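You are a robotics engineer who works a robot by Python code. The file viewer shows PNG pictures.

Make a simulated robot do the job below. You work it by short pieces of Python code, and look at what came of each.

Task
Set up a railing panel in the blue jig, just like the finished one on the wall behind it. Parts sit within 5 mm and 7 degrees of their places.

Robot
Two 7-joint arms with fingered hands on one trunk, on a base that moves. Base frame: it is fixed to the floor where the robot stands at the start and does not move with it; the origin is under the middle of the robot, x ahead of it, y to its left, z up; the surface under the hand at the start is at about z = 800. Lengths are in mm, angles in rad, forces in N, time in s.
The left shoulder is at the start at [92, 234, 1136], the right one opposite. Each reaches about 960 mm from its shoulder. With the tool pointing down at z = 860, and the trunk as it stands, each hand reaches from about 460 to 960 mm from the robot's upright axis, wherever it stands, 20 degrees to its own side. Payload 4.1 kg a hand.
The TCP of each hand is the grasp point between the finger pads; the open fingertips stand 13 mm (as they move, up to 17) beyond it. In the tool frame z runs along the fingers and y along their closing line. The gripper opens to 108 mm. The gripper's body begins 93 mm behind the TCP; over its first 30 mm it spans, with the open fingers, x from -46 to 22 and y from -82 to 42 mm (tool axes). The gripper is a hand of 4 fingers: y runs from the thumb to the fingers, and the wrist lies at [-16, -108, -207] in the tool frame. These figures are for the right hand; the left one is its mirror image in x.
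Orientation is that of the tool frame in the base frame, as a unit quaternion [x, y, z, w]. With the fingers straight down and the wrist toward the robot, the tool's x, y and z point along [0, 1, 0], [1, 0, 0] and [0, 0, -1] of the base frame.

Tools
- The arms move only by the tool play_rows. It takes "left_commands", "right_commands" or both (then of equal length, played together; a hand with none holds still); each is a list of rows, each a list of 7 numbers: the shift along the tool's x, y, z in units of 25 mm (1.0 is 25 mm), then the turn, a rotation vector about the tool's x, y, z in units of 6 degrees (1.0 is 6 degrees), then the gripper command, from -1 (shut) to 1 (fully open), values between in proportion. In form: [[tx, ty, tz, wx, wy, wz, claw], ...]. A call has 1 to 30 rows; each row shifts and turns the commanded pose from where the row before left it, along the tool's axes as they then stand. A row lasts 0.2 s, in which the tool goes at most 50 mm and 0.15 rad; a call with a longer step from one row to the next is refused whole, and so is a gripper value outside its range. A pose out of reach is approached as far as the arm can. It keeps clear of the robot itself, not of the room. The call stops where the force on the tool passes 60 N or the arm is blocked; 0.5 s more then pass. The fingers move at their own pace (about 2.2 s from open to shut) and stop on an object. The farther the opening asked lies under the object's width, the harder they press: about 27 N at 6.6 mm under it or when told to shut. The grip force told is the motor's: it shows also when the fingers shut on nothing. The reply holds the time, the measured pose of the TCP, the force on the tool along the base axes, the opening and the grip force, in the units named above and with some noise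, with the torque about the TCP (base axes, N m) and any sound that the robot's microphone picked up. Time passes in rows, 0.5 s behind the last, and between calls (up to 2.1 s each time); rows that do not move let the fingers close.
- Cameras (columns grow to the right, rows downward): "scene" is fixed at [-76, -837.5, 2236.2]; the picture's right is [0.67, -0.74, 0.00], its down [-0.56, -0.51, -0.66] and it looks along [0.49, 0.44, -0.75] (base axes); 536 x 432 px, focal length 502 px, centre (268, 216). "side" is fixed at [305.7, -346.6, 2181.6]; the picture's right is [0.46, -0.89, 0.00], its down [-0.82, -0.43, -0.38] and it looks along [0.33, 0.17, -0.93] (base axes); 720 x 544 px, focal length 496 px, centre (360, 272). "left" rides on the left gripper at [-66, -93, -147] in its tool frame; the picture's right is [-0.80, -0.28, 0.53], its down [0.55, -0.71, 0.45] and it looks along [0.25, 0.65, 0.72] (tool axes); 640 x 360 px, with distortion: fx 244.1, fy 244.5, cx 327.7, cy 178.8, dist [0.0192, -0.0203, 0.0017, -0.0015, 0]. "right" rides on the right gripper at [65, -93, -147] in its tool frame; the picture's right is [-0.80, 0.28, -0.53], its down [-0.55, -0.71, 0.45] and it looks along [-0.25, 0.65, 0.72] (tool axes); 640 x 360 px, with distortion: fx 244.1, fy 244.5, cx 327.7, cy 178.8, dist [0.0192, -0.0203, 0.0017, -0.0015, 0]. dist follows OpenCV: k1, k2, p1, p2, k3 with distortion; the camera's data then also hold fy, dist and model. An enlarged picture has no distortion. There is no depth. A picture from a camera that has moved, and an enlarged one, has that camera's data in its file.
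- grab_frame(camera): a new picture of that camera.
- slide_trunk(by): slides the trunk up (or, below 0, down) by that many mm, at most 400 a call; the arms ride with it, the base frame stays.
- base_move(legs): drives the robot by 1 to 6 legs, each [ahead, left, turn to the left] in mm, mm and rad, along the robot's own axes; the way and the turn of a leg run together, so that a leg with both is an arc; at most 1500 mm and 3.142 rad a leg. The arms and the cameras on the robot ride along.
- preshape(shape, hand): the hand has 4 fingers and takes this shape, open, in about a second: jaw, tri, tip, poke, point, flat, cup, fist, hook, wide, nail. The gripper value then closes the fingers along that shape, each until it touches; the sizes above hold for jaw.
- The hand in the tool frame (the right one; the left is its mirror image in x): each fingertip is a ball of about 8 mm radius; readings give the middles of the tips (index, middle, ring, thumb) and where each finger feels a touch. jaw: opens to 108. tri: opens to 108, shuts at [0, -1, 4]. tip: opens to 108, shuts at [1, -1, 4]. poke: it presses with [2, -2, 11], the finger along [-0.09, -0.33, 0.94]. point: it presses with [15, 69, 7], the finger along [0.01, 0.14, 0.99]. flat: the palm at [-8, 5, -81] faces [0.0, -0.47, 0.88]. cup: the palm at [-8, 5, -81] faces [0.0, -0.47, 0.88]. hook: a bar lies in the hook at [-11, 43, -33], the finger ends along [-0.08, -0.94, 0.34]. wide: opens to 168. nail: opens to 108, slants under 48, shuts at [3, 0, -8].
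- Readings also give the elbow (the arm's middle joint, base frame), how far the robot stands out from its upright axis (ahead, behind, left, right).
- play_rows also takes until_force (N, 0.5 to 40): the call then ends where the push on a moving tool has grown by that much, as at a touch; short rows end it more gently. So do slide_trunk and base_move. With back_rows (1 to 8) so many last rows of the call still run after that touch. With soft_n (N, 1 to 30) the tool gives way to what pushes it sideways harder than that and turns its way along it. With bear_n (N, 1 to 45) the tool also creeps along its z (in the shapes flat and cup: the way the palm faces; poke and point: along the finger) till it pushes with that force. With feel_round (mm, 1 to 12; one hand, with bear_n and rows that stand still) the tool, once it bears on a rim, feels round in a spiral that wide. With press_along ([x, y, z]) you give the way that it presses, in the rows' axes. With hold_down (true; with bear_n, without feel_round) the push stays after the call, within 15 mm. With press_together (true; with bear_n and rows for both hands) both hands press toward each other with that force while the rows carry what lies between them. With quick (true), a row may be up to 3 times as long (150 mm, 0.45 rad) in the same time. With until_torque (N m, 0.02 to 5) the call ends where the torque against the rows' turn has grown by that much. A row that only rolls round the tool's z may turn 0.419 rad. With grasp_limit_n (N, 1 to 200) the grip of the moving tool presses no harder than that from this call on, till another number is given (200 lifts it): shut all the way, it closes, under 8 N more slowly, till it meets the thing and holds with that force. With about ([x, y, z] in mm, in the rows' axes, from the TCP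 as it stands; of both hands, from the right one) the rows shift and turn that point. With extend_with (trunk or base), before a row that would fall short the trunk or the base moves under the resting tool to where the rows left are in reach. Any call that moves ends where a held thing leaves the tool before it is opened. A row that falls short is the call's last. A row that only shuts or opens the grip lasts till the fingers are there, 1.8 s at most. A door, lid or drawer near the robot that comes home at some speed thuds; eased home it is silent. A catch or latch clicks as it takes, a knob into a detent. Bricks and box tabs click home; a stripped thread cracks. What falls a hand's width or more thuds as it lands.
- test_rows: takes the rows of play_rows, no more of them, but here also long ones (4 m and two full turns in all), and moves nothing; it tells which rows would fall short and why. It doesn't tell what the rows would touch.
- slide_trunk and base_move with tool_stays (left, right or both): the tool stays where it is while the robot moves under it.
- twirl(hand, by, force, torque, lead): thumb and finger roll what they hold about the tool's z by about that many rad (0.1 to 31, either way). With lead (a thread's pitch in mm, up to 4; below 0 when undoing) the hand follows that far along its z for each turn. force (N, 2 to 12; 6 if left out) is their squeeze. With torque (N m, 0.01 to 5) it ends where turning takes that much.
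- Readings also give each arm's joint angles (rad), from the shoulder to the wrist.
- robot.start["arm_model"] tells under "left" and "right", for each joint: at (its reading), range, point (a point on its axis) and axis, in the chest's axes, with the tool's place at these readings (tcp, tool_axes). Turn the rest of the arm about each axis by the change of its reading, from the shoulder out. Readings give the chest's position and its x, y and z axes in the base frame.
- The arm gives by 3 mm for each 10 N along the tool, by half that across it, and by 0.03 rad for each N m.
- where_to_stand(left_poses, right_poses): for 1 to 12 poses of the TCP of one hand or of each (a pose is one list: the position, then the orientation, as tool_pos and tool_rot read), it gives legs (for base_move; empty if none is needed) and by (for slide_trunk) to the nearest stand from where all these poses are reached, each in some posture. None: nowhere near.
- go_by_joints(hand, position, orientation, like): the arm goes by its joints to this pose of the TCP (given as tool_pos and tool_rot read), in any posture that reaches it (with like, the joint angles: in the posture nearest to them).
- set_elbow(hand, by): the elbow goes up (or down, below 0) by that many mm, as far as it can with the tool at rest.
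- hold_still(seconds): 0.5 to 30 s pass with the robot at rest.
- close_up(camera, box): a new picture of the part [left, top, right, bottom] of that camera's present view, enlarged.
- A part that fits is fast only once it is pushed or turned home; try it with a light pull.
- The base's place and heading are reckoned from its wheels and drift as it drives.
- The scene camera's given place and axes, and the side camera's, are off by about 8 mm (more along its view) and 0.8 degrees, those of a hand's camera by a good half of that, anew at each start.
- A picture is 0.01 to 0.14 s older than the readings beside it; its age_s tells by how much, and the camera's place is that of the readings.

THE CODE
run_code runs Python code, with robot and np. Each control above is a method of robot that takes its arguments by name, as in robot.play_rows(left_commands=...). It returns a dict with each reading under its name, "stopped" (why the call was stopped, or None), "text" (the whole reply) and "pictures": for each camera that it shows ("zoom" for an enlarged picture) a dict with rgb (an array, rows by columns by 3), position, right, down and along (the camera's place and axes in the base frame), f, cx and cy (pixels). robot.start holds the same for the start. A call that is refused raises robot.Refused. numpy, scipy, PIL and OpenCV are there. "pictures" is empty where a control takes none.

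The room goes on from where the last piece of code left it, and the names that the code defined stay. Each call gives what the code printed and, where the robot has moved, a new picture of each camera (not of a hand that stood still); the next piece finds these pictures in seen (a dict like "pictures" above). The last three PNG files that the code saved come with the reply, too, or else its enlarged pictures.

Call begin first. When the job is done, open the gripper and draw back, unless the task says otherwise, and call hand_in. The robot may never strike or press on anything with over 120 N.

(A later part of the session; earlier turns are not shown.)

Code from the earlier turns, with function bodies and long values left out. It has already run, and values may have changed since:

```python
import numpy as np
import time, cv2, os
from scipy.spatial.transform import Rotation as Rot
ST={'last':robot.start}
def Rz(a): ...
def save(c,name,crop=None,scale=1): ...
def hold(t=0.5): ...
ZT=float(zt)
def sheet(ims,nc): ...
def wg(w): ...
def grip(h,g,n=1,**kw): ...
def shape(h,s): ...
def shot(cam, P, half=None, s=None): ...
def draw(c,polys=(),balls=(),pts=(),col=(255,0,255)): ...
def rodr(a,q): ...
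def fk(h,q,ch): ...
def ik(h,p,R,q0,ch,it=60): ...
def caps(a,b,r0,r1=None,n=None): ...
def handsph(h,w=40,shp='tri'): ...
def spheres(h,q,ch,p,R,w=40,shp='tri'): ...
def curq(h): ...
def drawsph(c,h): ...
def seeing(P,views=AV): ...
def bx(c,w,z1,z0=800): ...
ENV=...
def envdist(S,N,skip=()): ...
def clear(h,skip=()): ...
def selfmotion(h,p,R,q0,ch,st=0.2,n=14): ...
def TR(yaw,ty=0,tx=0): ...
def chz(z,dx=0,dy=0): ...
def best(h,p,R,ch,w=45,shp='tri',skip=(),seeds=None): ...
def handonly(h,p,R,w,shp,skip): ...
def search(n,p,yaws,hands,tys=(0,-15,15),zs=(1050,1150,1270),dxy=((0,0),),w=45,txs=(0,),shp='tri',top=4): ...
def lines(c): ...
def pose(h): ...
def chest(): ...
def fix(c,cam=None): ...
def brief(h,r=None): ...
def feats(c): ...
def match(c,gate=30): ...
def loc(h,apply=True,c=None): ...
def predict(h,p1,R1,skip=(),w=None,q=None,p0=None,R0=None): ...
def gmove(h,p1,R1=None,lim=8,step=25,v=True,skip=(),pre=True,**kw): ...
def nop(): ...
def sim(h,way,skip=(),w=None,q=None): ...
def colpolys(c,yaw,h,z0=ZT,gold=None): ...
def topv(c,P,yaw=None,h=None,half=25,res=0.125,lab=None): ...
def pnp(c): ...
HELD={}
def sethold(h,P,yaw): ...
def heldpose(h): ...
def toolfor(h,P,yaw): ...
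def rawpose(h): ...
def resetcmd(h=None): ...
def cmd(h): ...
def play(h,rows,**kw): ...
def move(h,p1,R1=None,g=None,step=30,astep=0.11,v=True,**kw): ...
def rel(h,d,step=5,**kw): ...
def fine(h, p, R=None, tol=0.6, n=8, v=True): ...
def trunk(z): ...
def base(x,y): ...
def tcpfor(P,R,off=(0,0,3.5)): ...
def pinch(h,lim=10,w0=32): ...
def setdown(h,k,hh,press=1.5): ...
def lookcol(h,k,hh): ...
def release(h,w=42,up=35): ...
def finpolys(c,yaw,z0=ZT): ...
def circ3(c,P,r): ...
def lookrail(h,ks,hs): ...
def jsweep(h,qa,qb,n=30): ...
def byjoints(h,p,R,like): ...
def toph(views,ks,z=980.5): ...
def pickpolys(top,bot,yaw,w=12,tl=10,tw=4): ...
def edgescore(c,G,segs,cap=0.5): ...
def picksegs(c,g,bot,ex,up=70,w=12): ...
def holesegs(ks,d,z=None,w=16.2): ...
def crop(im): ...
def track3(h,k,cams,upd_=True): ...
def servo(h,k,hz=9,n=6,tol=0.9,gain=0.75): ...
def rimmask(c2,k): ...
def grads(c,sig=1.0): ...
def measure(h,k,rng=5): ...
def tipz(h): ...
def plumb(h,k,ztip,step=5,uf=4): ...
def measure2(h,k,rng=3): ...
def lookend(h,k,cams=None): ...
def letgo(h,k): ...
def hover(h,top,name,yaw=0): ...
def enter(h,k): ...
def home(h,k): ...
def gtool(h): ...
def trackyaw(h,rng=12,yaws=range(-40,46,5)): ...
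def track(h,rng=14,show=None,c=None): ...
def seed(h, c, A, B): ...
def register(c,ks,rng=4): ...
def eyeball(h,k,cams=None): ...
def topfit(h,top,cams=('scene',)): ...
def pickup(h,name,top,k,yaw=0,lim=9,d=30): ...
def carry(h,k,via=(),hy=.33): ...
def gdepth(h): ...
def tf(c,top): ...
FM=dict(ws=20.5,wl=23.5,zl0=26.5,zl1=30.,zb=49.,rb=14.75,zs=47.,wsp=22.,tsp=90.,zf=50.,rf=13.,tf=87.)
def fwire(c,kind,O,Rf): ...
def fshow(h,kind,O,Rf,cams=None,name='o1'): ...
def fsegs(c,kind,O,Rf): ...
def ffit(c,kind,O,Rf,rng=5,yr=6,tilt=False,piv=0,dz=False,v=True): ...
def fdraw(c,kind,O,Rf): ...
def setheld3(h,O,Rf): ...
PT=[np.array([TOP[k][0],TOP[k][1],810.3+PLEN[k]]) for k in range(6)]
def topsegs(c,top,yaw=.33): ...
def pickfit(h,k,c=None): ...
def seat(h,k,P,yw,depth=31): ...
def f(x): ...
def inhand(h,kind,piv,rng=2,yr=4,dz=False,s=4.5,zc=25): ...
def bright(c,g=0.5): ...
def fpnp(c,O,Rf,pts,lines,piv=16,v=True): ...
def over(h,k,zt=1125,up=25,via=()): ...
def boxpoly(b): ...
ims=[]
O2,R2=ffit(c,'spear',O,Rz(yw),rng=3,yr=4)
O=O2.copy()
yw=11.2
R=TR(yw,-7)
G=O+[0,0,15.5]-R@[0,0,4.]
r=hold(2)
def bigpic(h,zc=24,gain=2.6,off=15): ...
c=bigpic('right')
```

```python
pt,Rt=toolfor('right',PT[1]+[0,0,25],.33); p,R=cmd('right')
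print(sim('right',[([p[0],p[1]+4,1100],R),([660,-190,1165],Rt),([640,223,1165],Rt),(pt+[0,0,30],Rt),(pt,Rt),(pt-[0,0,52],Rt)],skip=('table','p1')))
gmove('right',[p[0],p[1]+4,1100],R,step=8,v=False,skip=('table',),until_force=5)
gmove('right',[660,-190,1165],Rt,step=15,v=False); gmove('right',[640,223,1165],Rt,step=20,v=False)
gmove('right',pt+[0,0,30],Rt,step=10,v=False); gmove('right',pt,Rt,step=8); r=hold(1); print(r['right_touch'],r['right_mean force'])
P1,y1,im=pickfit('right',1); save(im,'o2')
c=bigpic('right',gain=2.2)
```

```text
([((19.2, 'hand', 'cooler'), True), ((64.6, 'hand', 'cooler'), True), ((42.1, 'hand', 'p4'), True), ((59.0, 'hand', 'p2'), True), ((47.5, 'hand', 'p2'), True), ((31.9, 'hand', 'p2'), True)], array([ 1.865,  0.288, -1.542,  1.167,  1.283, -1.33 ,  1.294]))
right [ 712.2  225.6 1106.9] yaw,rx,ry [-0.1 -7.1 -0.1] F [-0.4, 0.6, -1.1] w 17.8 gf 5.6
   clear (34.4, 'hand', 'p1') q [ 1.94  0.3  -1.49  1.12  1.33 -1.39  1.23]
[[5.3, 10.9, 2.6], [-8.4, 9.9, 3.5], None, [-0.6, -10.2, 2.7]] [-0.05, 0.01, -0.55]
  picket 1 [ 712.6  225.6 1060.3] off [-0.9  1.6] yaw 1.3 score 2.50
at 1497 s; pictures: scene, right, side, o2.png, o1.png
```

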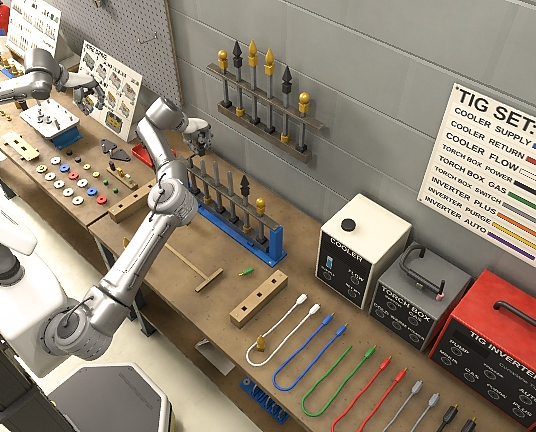

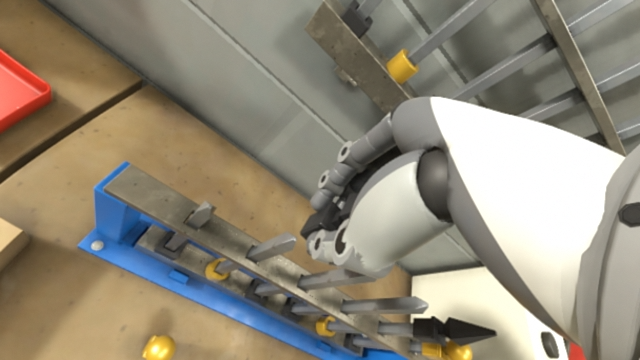

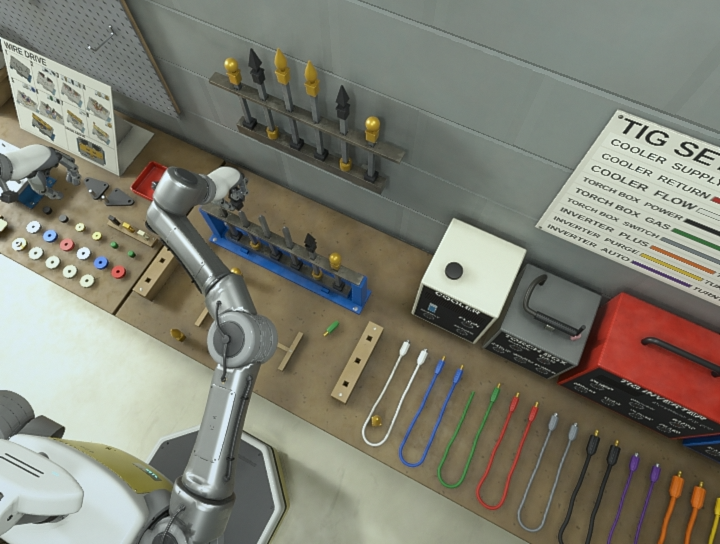

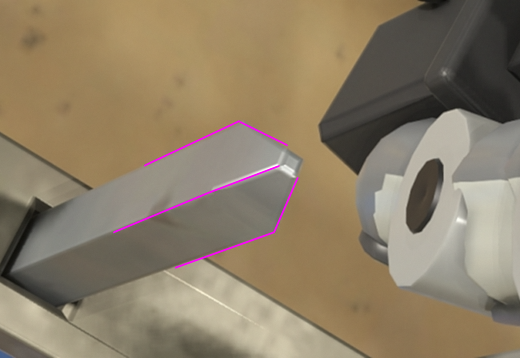

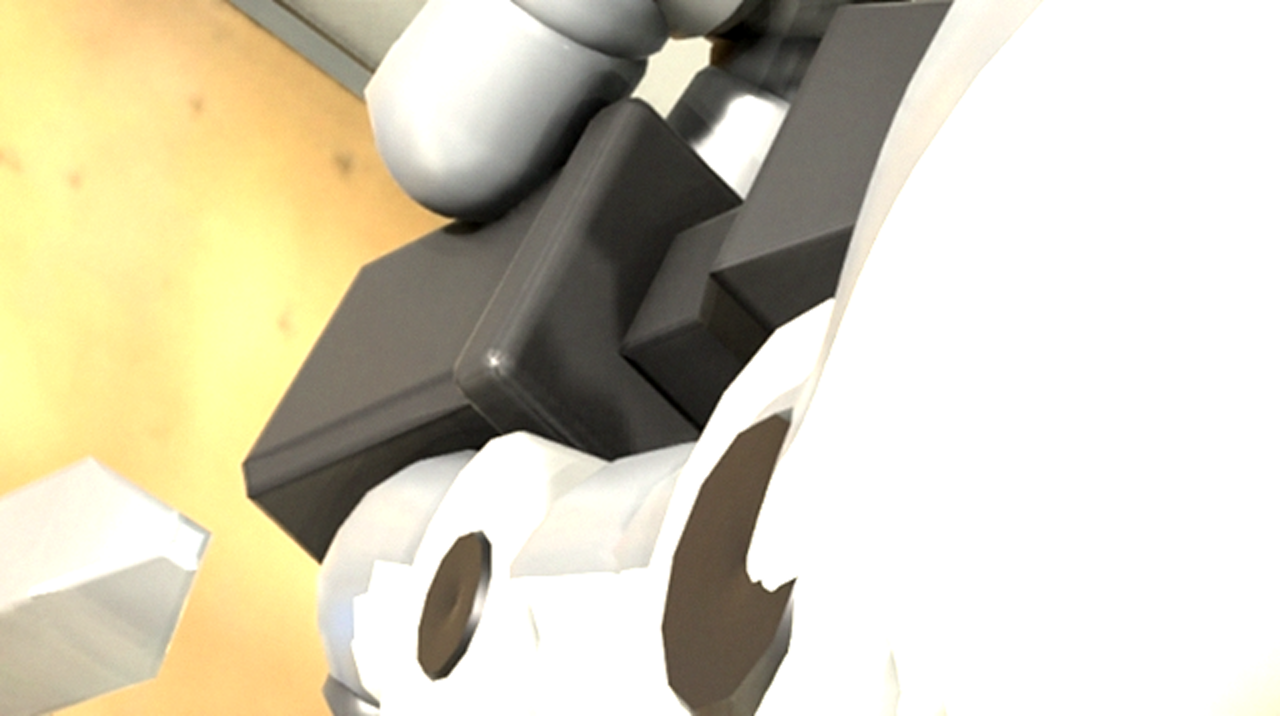

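```python
O,Rf=heldpose('right'); H=lambda u,v:(u/2,v/2)
O2,R2=fpnp(c,O,Rf,[((-8.8,10.3,0),H(243,465)),((-10.3,8.8,0),H(250,497)),((8.8,10.3,0),H(362,267)),((-10.9,10.9,46.1),H(711,273)),((10.9,10.9,46.1),H(838,6))],
 [((-10.3,8,0),(-10.3,-8,0),H(321,563)),((-10.9,10,46.1),(-10.9,-10,46.1),H(773,333)),((-10.9,10.9,46.1),(-1.5,1.5,89.2),H(855,223)),((10.9,10.9,46.1),(1.5,1.5,89.2),H(950,2))])
setheld3('right',O2,R2); print(HELD['right'][0]); save(crop(draw(bright(c),fwire(c,'spear',O2,R2))),'o1')
```

```text
pnp [ 713.1  223.6 1084.8] yaw -9.1 lean [ 0.7 -0.6] res [ 0.3 -0.6 -0.3  0.  -0.2  0.8 -0.1 -0.1  0.9  0.3 -0.1 -0.8 -0.8  1.8 -1.4]
[ 0.759  0.687 22.372]
at 1497 s; pictures: o1.png
```

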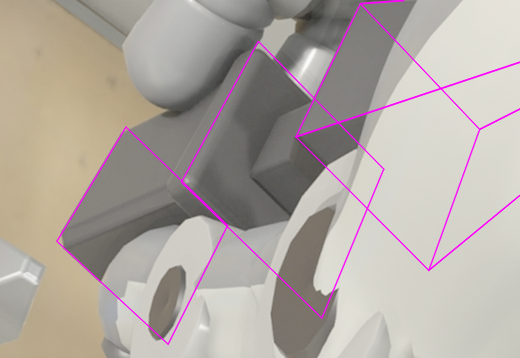

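```python
pt,Rt=toolfor('right',P1+[0,0,20],.6); print(sim('right',[(pt,Rt),(pt-[0,0,48],Rt)],skip=('p1',)))
move('right',pt,Rt,step=4,astep=.03,v=False); hold(.5)
O,Rf=heldpose('right'); c=shot('right',O+[0,0,20],s=6); im0=crop(draw(bright(c),fwire(c,'spear',O,Rf))); P1,y1,im=pickfit('right',1)
save(sheet([im0,im],2),'o2')
d=seat('right',1,P1,.6)
O,Rf=heldpose('right'); cs=fshow('right','spear',O,Rf)
```

```text
([((49.4, 'hand', 'p2'), True), ((35.5, 'hand', 'p2'), True)], array([ 1.847,  0.339, -1.516,  1.243,  1.249, -1.257,  1.176]))
  picket 1 [ 712.7  224.8 1060.3] off [-0.8  0.8] yaw 1.2 score 2.46
  above [-0.2 -0.1  3.7]
right [ 712.   228.1 1056.3] yaw,rx,ry [ 9.5 -7.6 -0.8] F [0.0, 0.1, 0.2] w 16.6 gf 6.7 STOP stopped in row 25 (right hand): the force on the tool changed by as much as was asked; the commanded pose now 
  base - top [  0.5   1.5 -25.8] dF [-0.48  0.56  1.31] [[3.3, 12.3, 4.9], [-7.7, 10.7, 4.0], None, [-2.0, -8.5, 3.4]]
at 1510 s; pictures: scene, right, side, o2.png, o1.png
```

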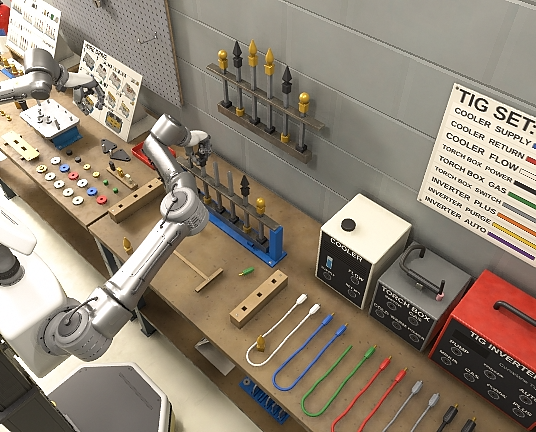

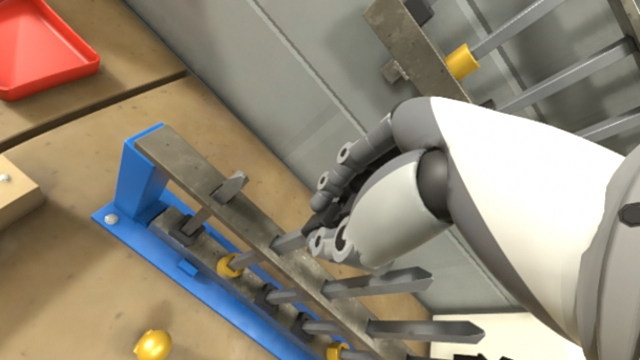

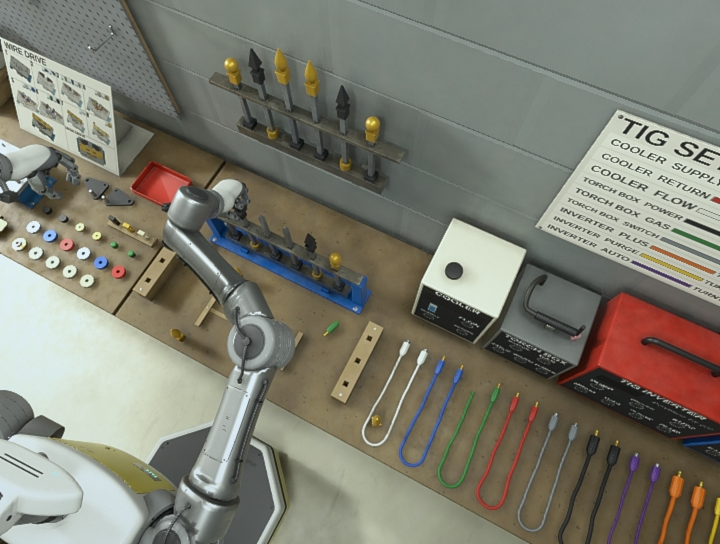

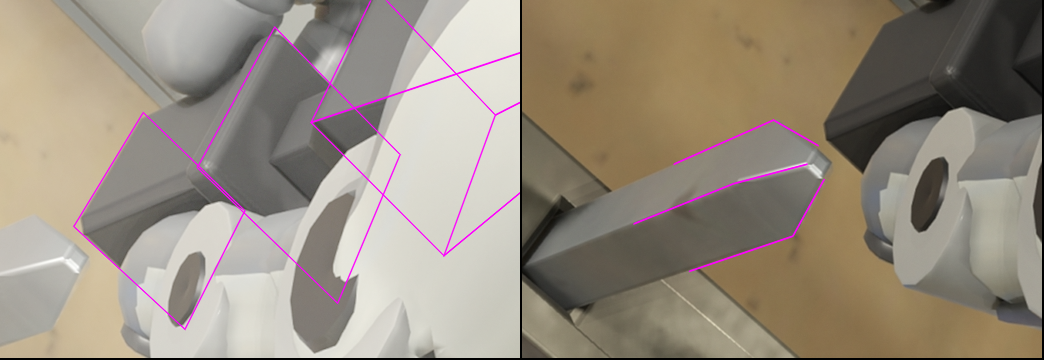

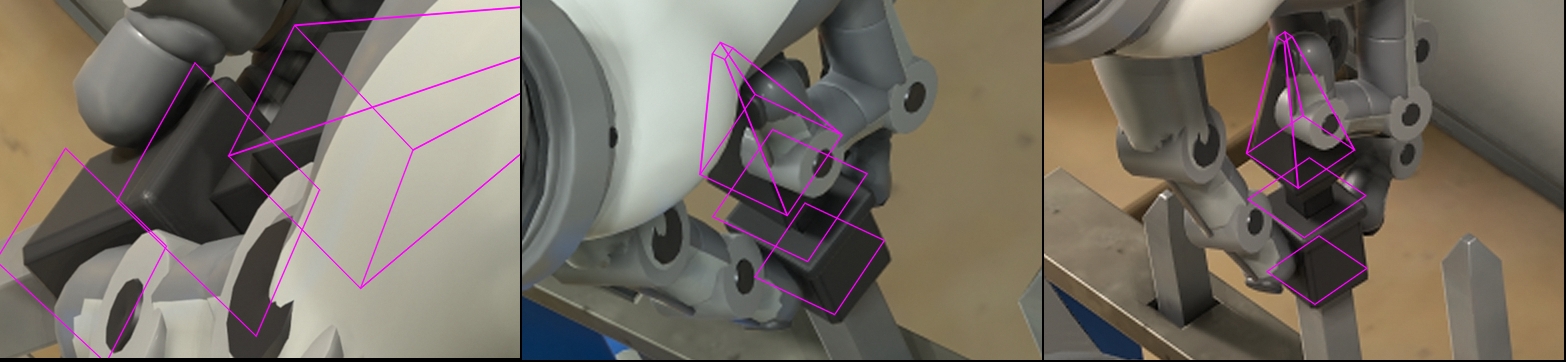

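```python
release('right',42,100); ENV['p1']=bx(PT[1],25,1124)
O=PT[1]-[0,0,26]; c=shot('right',O+[0,0,35],s=5); O2,R2=ffit(c,'spear',O,Rz(.33),rng=3,yr=4,tilt=True,piv=20); save(fdraw(bright(c),'spear',O2,R2),'o1')
O=np.array([610.3,232.5,ZT])
for yw,ty in ((0,0),(0,-5),(10,-5),(20,-5)):
    R=TR(yw,ty)
    print(yw,ty,sim('right',[([620,232,1160],R),(O+[0,0,100],R),(O+[0,0,49],R),([620,240,1110],R),(PT[0]+[0,0,75],R),(PT[0]+[0,0,22],R)],skip=('ball2','table','p0'),w=46))
```

```text
fit [ 713.2  223.1 1034.3] yaw -4.1 lean [-0.4 -0.1] score 2.81
0 0 ([((20.8, 'hand', 'p1'), True), ((33.1, 'hand', 'p1'), True), ((39.7, 'hand', 'p1'), True), ((31.1, 'hand', 'p1'), True), ((6.5, 'hand', 'p1'), True), ((11.2, 'hand', 'p1'), True)], array([ 1.865,  0.15 , -1.495,  0.982,  1.295, -1.258,  1.303]))
0 -5 ([((20.7, 'hand', 'p1'), True), ((33.2, 'hand', 'p1'), True), ((39.7, 'hand', 'p1'), True), ((31.1, 'hand', 'p1'), True), ((7.7, 'hand', 'p1'), True), ((19.4, 'hand', 'p1'), True)], array([ 1.888,  0.084, -1.52 ,  0.88 ,  1.315, -1.304,  1.226]))
10 -5 ([((20.7, 'hand', 'p1'), True), ((32.7, 'hand', 'p1'), True), ((39.2, 'hand', 'p1'), True), ((30.7, 'hand', 'p1'), True), ((12.6, 'hand', 'p1'), True), ((21.7, 'hand', 'p1'), True)], array([ 1.865,  0.149, -1.494,  0.976,  1.303, -1.222,  1.104]))
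20 -5 ([((20.8, 'hand', 'p1'), True), ((33.5, 'hand', 'p1'), True), ((39.8, 'hand', 'jig'), True), ((32.4, 'hand', 'p1'), True), ((18.4, 'hand', 'p1'), True), ((24.0, 'hand', 'p1'), True)], array([ 1.841,  0.197, -1.463,  1.032,  1.312, -1.144,  0.95 ]))
at 1516 s; pictures: scene, right, side, o1.png
```

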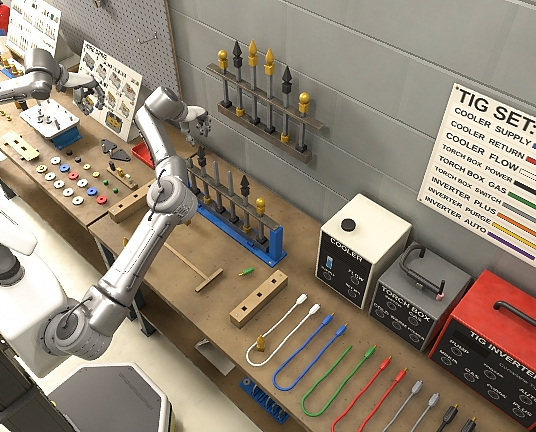

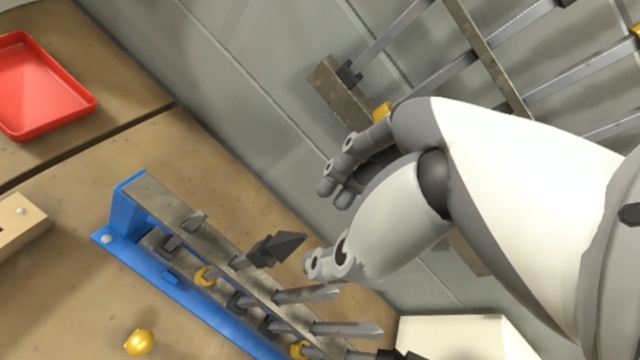

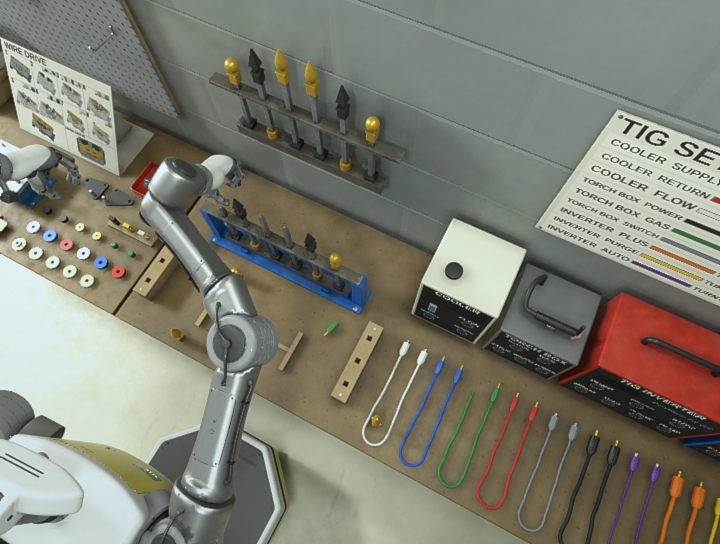

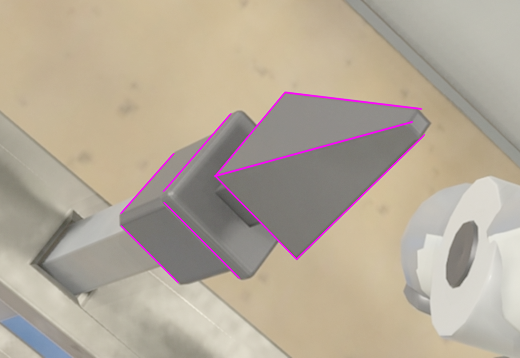

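```python
def retwist(h,kind,k,O2,R2,target=.5,ty=0,zg=15,w=38,up=100):
    yw=np.degrees(np.arctan2(R2[1,0],R2[0,0])); R=TR(yw,ty); C=O2+[0,0,zg]
    G=C-R@[1.0 if h=='right' else -1.0,0,3.5]
    gmove(h,G+[0,0,up],R,step=8,v=False,skip=('p%d'%k,)); fine(h,G+[0,0,up],R,tol=1,n=3,v=False)
    r=move(h,G,R,step=5,until_force=2.5,v=False); assert not r['stopped']; fine(h,G,R,tol=.6,n=6,v=False)
    pinch(h,4,26)
    p,Rc=cmd(h); D=Rz(target-yw); move(h,C+D@(p-C),D@Rc,step=1,astep=.012,v=False); hold(.7); print(ST['last'][h+'_touch'])
    release(h,w,up)
    c=shot(h,O2+[0,0,35],s=5); O3,R3=ffit(c,kind,O2,Rz(target),rng=3,yr=6,tilt=True,piv=20); save(fdraw(bright(c),kind,O3,R3),'o1'); return O3,R3
rel('right',[0,0,10],v=False); shape('right','tip'); grip('right',wg(38))
O3,R3=retwist('right','spear',1,O2,R2,target=.8,ty=-4)
```

```text
right [ 712.4  220.8 1062. ] yaw,rx,ry [-3.8 -4.1 -0.1] F [0.2, -0.2, 0.6] w 39.4 gf 0.1 STOP stopped in row 20 (right hand): the force on the tool changed by as much as was asked; the commanded pose now 
Traceback (most recent call last):
  File "code169", line 11, in <module>
    O3,R3=retwist('right','spear',1,O2,R2,target=.8,ty=-4)
          ~~~~~~~^^^^^^^^^^^^^^^^^^^^^^^^^^^^^^^^^^^^^^^^^
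  File "code169", line 5, in retwist
    r=move(h,G,R,step=5,until_force=2.5,v=False); assert not r['stopped']; fine(h,G,R,tol=.6,n=6,v=False)
                                                         ^^^^^^^^^^^^^^^^
AssertionError
at 1526 s; pictures: scene, right, side
```

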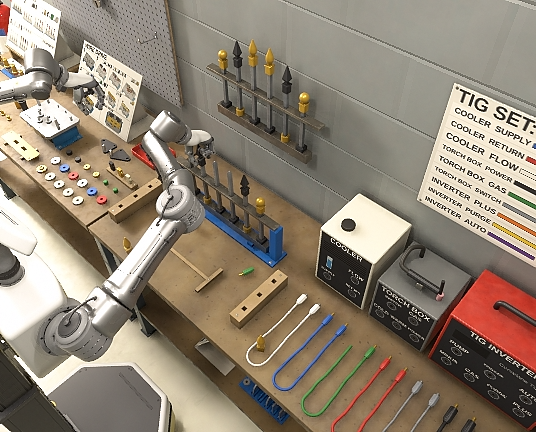

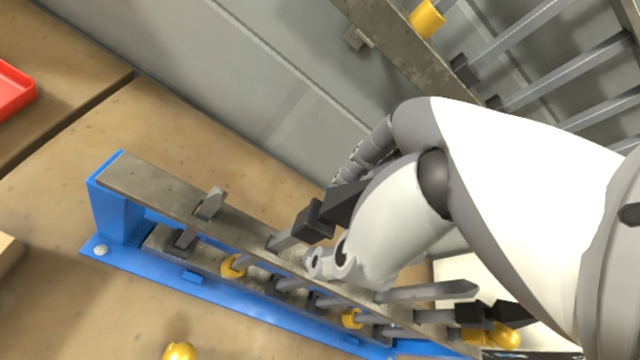

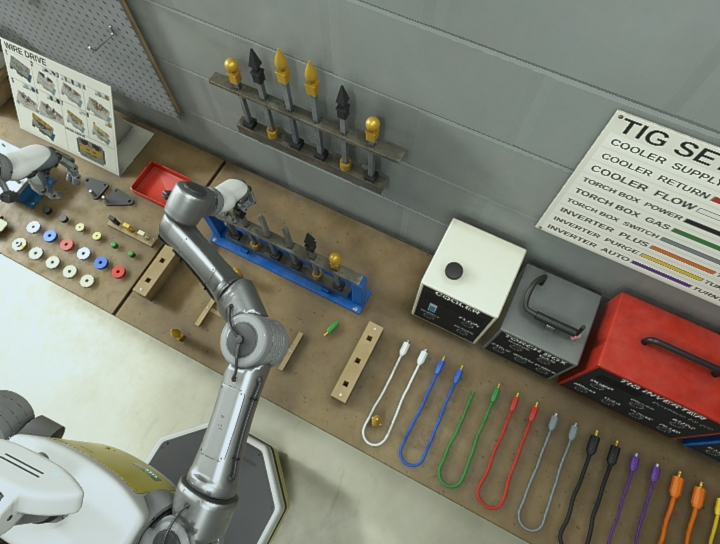

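```python
r=hold(.5); print(r.get('right_touch'),r['right_fingertips'],r['right_mean force'])
cs=fshow('right','spear',O2,R2)
```

```text
[None, [-3.0, 3.3, -31.6], None, None] [[0.8, 26.7, 4.1], [-9.8, -3.9, -51.2], [-27.1, -8.0, -59.3], [-2.1, -27.9, 2.9]] [0.29, -1.19, -0.1]
at 1526 s; pictures: scene, side, o1.png
```

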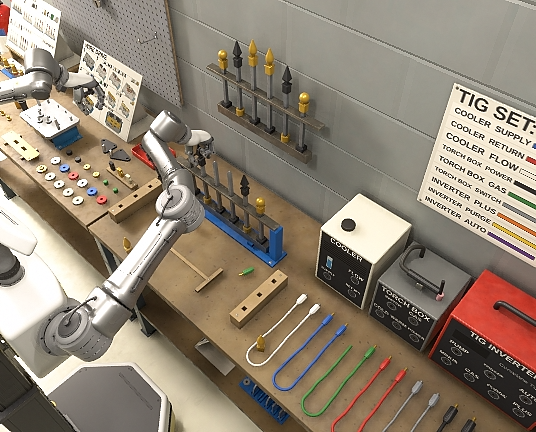

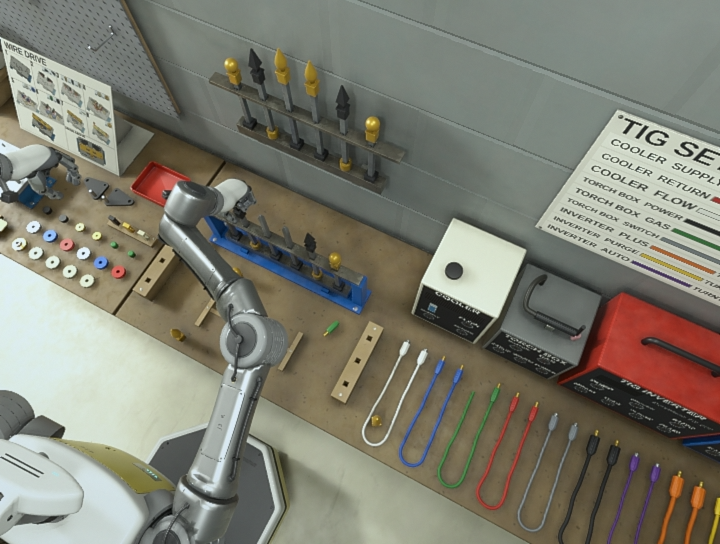

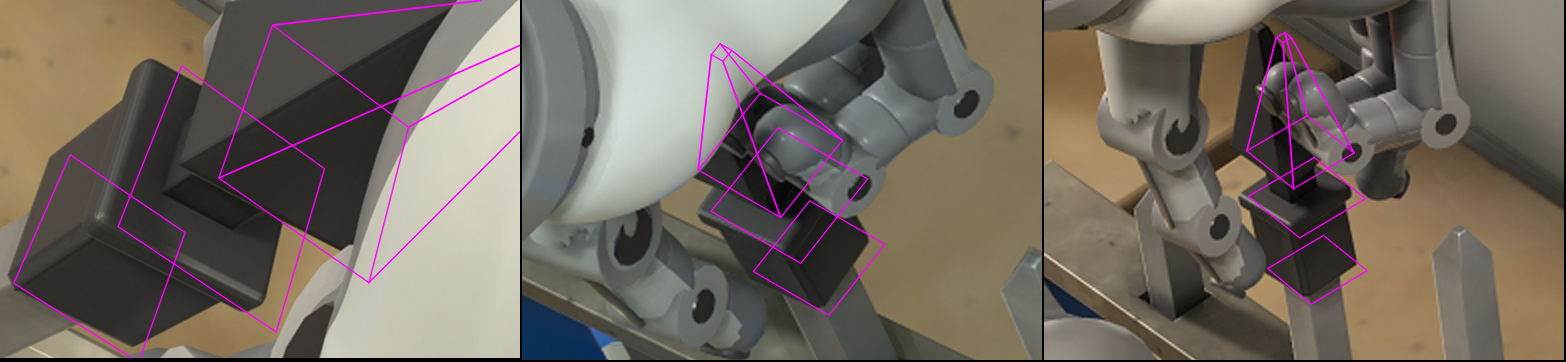

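```python
rel('right',[0,-2,30],step=4,v=False); rel('right',[0,2,70],step=8); hold(1)
O=PT[1]-[0,0,26]; c=shot('right',O+[0,0,35],s=5); O2,R2=ffit(c,'spear',O,Rz(0),rng=3,yr=6,tilt=True,piv=20); save(fdraw(bright(c),'spear',O2,R2),'o1')
```

```text
right [ 712.6  223.  1160.6] yaw,rx,ry [-3.9 -4.3  0.1] F [0.6, -0.5, 0.7] w 39.4 gf 0.0
  fit [ 713.4  223.1 1034.3] yaw 0.2 lean [-0.2  3.6] score 2.77
at 1531 s; pictures: scene, right, side, o1.png
```

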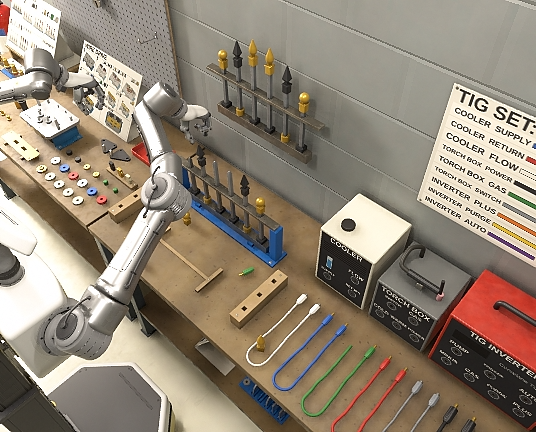

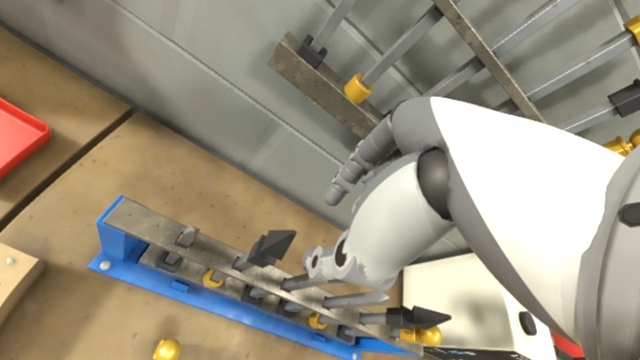

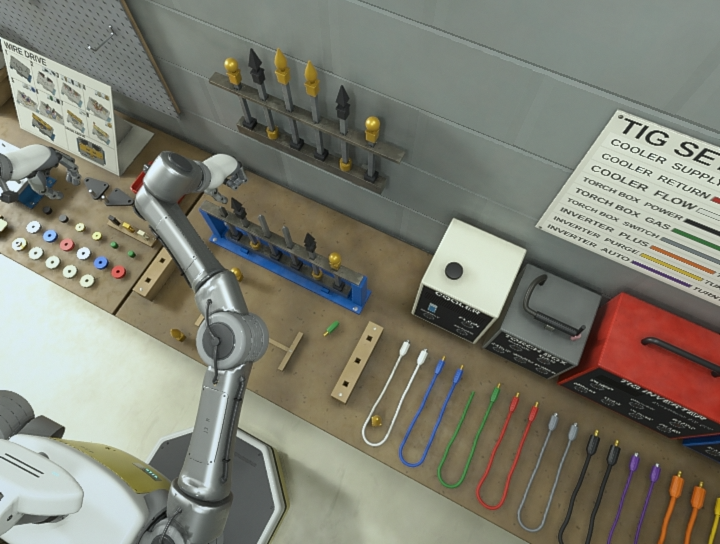

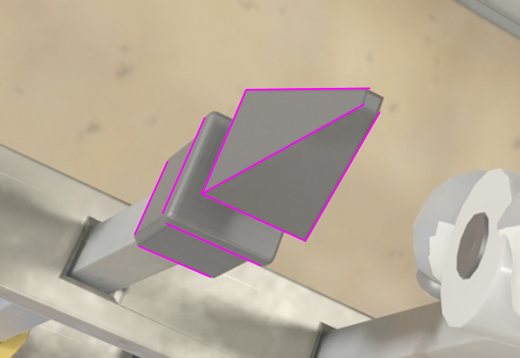

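```python
C=O2+R2@[0,0,68]; piv=O2+R2@[0,0,26]; R=TR(0.3)
G=C-R@[1.0,0,3.5]; grip('right',wg(28))
move('right',G+[0,0,45],R,step=5,v=False); fine('right',G+[0,0,45],R,tol=1,n=3,v=False)
r=move('right',G,R,step=4,until_force=2.5,v=False); assert not r['stopped']; fine('right',G,R,tol=.6,n=6)
pinch('right',3,18)
tgt=pose('right')[0]+np.r_[piv[:2]-C[:2],0]; move('right',tgt,step=1,v=False); fine('right',tgt,tol=.6,n=5); r=hold(.5); print(r.get('right_touch'))
release('right',28,55)
c=shot('right',O+[0,0,35],s=5); O2,R2=ffit(c,'spear',O,Rz(0),rng=3,yr=6,tilt=True,piv=20); save(fdraw(bright(c),'spear',O2,R2),'o1')
```

```text
right [ 713.1  226.7 1105.9] yaw,rx,ry [ 0.5  0.2 -0. ] F [0.0, 0.6, -1.0] w 28.6 gf 0.0
right [ 713.1  226.7 1106.3] yaw,rx,ry [ 0.5  0.2 -0. ] F [0.2, -1.0, 0.9] w 7.7 gf 3.2
  touch [[0.8, 6.1, 5.4], None, None, [-0.2, -7.6, 5.0]] F [0.15, 0.18, 1.28]
right [ 712.9  223.6 1108. ] yaw,rx,ry [ 0.5  0.2 -0. ] F [-0.3, -0.4, -0.8] w 7.5 gf 3.1
[[0.7, 6.5, 5.6], None, None, [0.1, -7.3, 4.9]]
  fit [ 711.6  225.5 1034.3] yaw 2.1 lean [-0.3  0.3] score 2.78
at 1547 s; pictures: scene, right, side, o1.png
```

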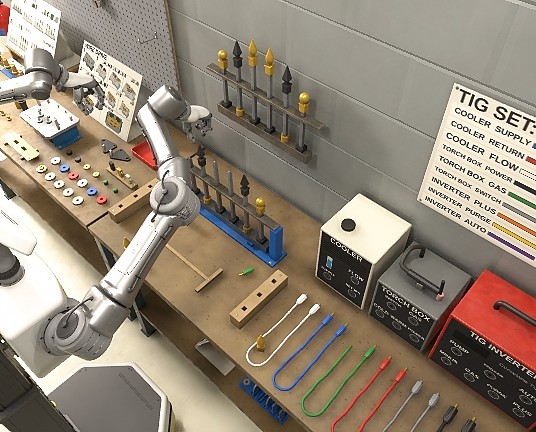

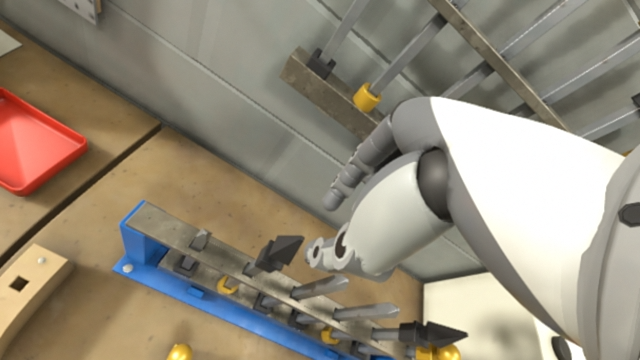

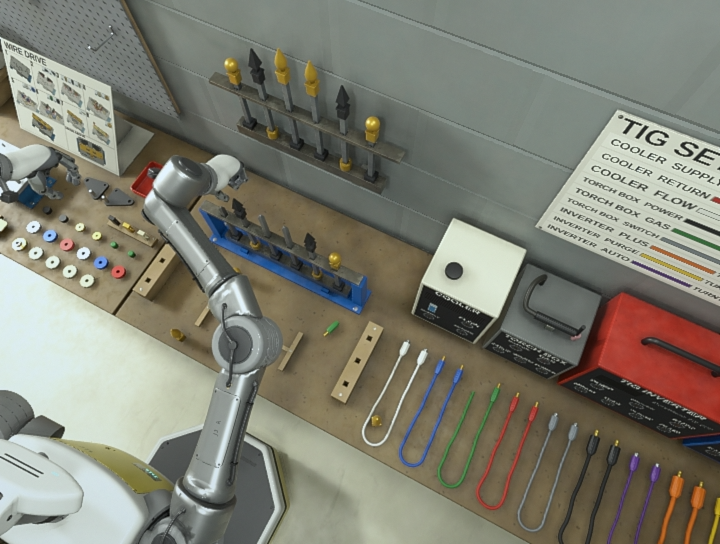

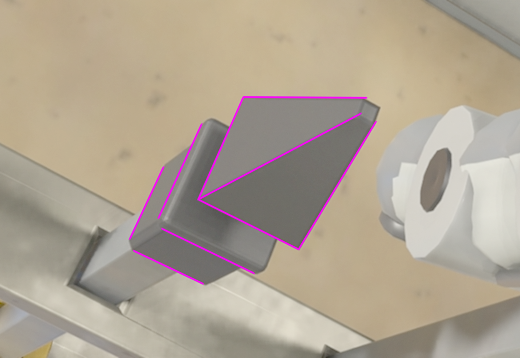

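```python
R=TR(15,-4)
gmove('right',[620,232,1165],R,step=15,v=False); shape('right','tri'); grip('right',wg(46))
O=np.array([610.3,232.5,ZT]); gmove('right',O+[0,0,100],R,step=15,skip=('ball2',)); hold(.5)
c=shot('right',O+[0,0,30],s=6); O2,R2=ffit(c,'ball',O,Rz(0),rng=5,yr=8); save(fdraw(c,'ball',O2,R2),'o1')
```

```text
right [611.4 233.1 900.6] yaw,rx,ry [15.  -3.7  0.1] F [0.1, 0.7, 0.5] w 45.0 gf 0.0
   clear (32.3, 'hand', 'p1') q [ 1.62  0.42 -1.6   1.7   0.92 -1.22  1.55]
  fit [610.4 232.4 800.6] yaw 2.1 lean [0. 0.] score 2.03
at 1562 s; pictures: scene, right, side, o1.png
```

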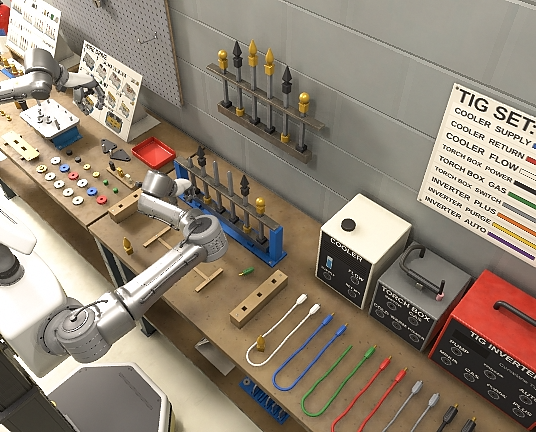

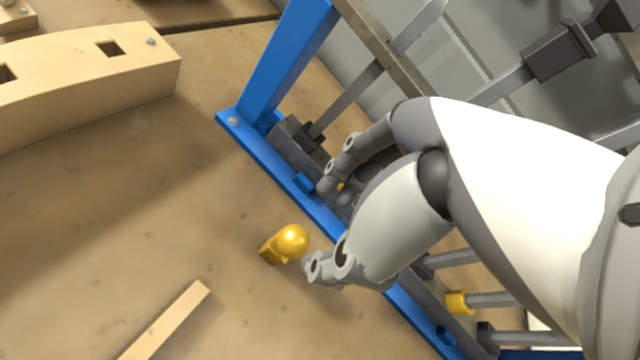

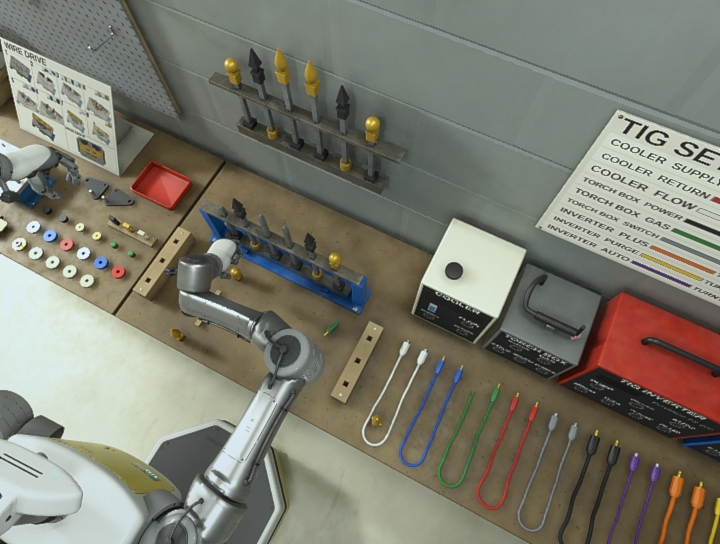

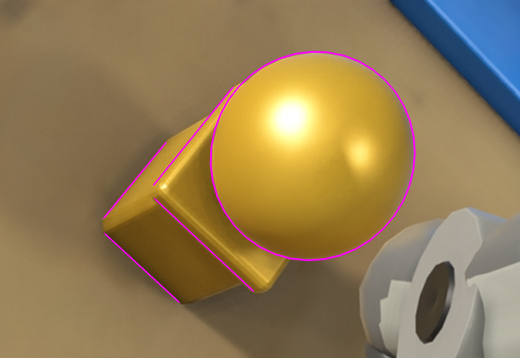

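```python
O=O2.copy(); R=TR(17,-4); G=O+[0,0,FM['zb']]-R@[0.3,0.8,2.5]
fine('right',G+[0,0,45],R,tol=1,n=3,v=False)
r=move('right',G,R,step=5,until_force=3,v=False); assert not r['stopped']; fine('right',G,R,tol=.7,n=6)
pinch('right',10,36); setheld3('right',O,R2); del ENV['ball2']
rel('right',[0,0,30],step=4,v=False); r=hold(.5); print(r['right_touch'],r['right_mean force'])
c,O2,R2=inhand('right','ball',47,s=6,zc=30); im0=fdraw(c,'ball',O2,R2)
pt,Rt=toolfor('right',PT[0]+[0,0,25],.33); p,R=cmd('right')
gmove('right',[p[0],p[1],1105],R,step=15,v=False); gmove('right',[630,300,1105],Rt,step=15,v=False); gmove('right',[pt[0],300,1105],Rt,step=10,v=False); gmove('right',pt,Rt,step=6); r=hold(1); print(r['right_touch'],r['right_mean force'])
c,O2,R2=inhand('right','ball',47,s=6,zc=30); im1=fdraw(c,'ball',O2,R2); P0,y0,im=pickfit('right',0)
save(sheet([im0,im1,im],3),'o1')
```

```text
right [609.7 232.  849.1] yaw,rx,ry [17.  -4.  -0.2] F [-0.3, -0.4, 0.5] w 45.0 gf 0.0
right [609.8 231.9 849. ] yaw,rx,ry [17.  -4.  -0.2] F [0.9, -0.4, 0.2] w 24.1 gf 9.0
  touch [[6.4, 13.1, 3.5], [-6.5, 13.4, 3.1], None, [-1.3, -14.7, 2.8]] F [-0.29, -0.24, -0.18]
[[7.0, 13.1, 4.2], [-6.7, 13.5, 2.9], None, [-0.4, -15.0, 1.8]] [-0.18, -0.18, -0.46]
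  fit [610.  231.9 830.3] yaw 4.3 lean [-0.7 -2.7] score 1.73
  in tool [ 3.1  0.9 48.2]
right [ 712.9  295.6 1099. ] yaw,rx,ry [13.1 -6.4  1.2] F [-0.3, 0.5, -0.9] w 21.7 gf 10.2
   clear (32.6, 'hand', 'p1') q [ 1.94  0.13 -1.44  0.88  1.38 -1.28  0.96]
[[6.8, 13.6, 4.1], [-6.3, 13.0, 4.4], None, [-1.3, -14.8, 2.6]] [0.09, 0.01, -0.43]
  fit [ 712.8  295.2 1050.5] yaw -0.9 lean [0.9 0.1] score 1.40
  in tool [ 5.4  0.9 47.9]
  picket 0 [ 711.8  295.7 1025.3] off [-1.2  1.7] yaw 0.9 score 2.84
at 1588 s; pictures: scene, right, side, o1.png
```

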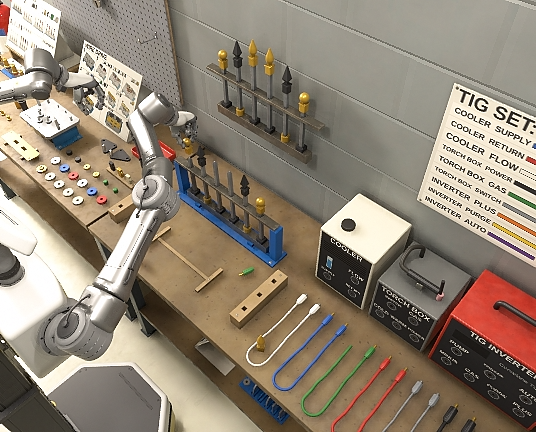

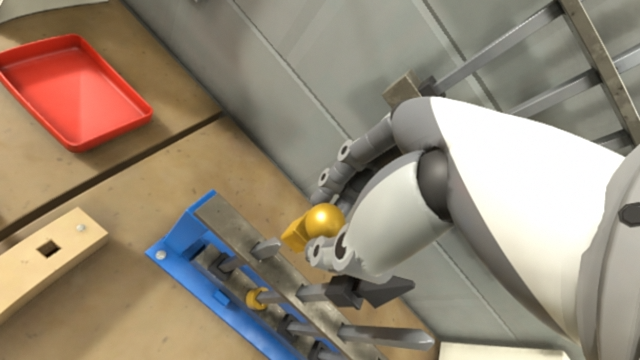

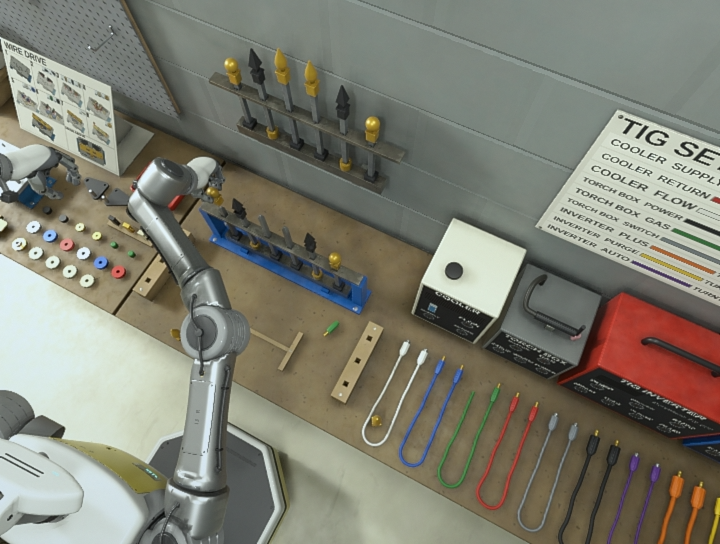

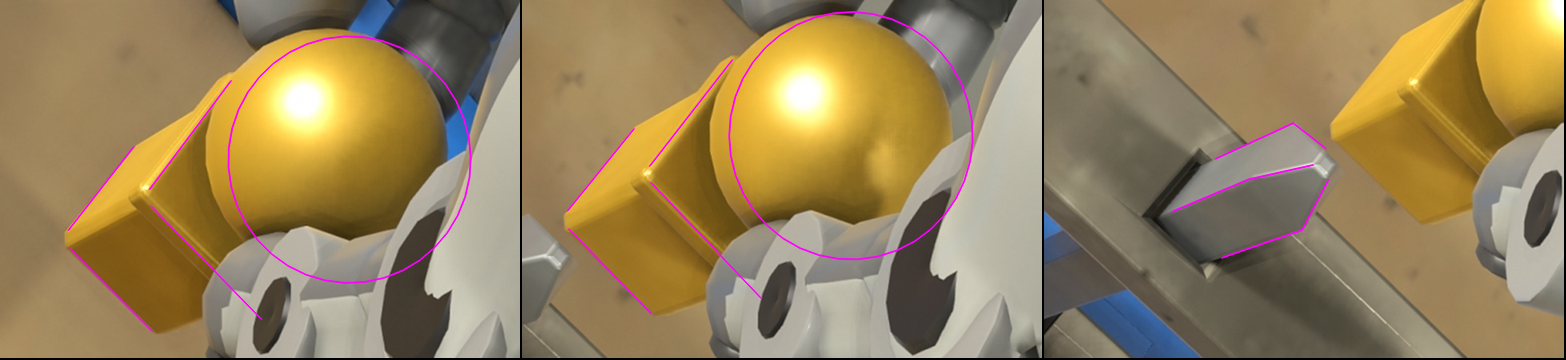

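```python
def ffit2(c,kind,O,Rf,piv=0):
    res=[]
    for a in (-4,0,4):
        for b in (-4,0,4):
            R=Rot.from_rotvec(np.radians([a,b,0])).as_matrix()@Rf; O3,R3=ffit(c,kind,O+Rf@[0,0,piv]-R@[0,0,piv],R,rng=1,yr=2,tilt=True,piv=20,v=False)
            res.append((edgescore(c,grads(c,1.2),fsegs(c,kind,O3,R3),1.),O3,R3))
    s,O3,R3=max(res,key=lambda x:x[0]); print('  fit2',O3.round(1),'yaw %.1f'%np.degrees(np.arctan2(R3[1,0],R3[0,0])),'lean',np.degrees(R3[:2,2]).round(1),'score %.2f'%s); return O3,R3
O2,R2=ffit2(c,'ball',O2,R2); save(fdraw(c,'ball',O2,R2),'o1')
```

```text
fit2 [ 713.   295.1 1050.5] yaw 0.0 lean [-2.3  2.3] score 1.98
at 1588 s; pictures: o1.png
```

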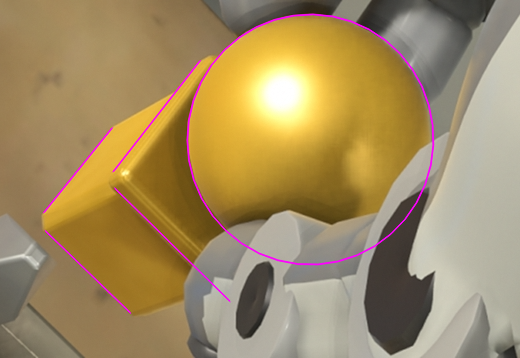

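```python
setheld3('right',O2,R2)
pt,Rt=toolfor('right',P0+[0,0,20],.6); print(sim('right',[(pt,Rt),(pt-[0,0,48],Rt)],skip=('p0',),w=46))
move('right',pt,Rt,step=4,astep=.03,v=False); hold(.5); P0,y0,im=pickfit('right',0)
d=seat('right',0,P0,.6)
if d[2]<-23.5:
    release('right',46,60); ENV['p0']=bx(PT[0],31,1062)
    O=PT[0]-[0,0,26]; c=shot('right',O+[0,0,30],s=6); O2,R2=ffit(c,'ball',O,Rz(.33),rng=3,yr=4,tilt=True,piv=20); O2,R2=ffit2(c,'ball',O2,R2); save(fdraw(c,'ball',O2,R2),'o1')
```

```text
([((26.1, 'hand', 'p1'), True), ((21.1, 'hand', 'p1'), True)], array([ 1.856,  0.137, -1.457,  0.913,  1.367, -1.209,  0.98 ]))
  picket 0 [ 712.8  293.7 1025.3] off [-0.3 -0.3] yaw 0.8 score 2.78
  above [ 0.  -0.7  4.9]
right [ 714.1  293.4 1047.9] yaw,rx,ry [13.6 -3.8  3.1] F [-0.7, 0.6, 0.6] w 22.6 gf 10.0 STOP stopped in row 24 (right hand): the force on the tool changed by as much as was asked; the commanded pose now 
  base - top [ -0.7   1.1 -25.6] dF [-0.44  0.43  1.14] [[6.5, 11.8, 2.5], [-7.1, 13.1, 3.5], None, [-1.7, -14.9, 2.4]]
  fit [713.6 294.1 999.4] yaw 0.0 lean [ 2.3 -3.6] score 2.38
  fit2 [713.6 294.1 999.4] yaw -0.0 lean [ 2.3 -3.6] score 2.38
at 1602 s; pictures: scene, right, side, o1.png
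```

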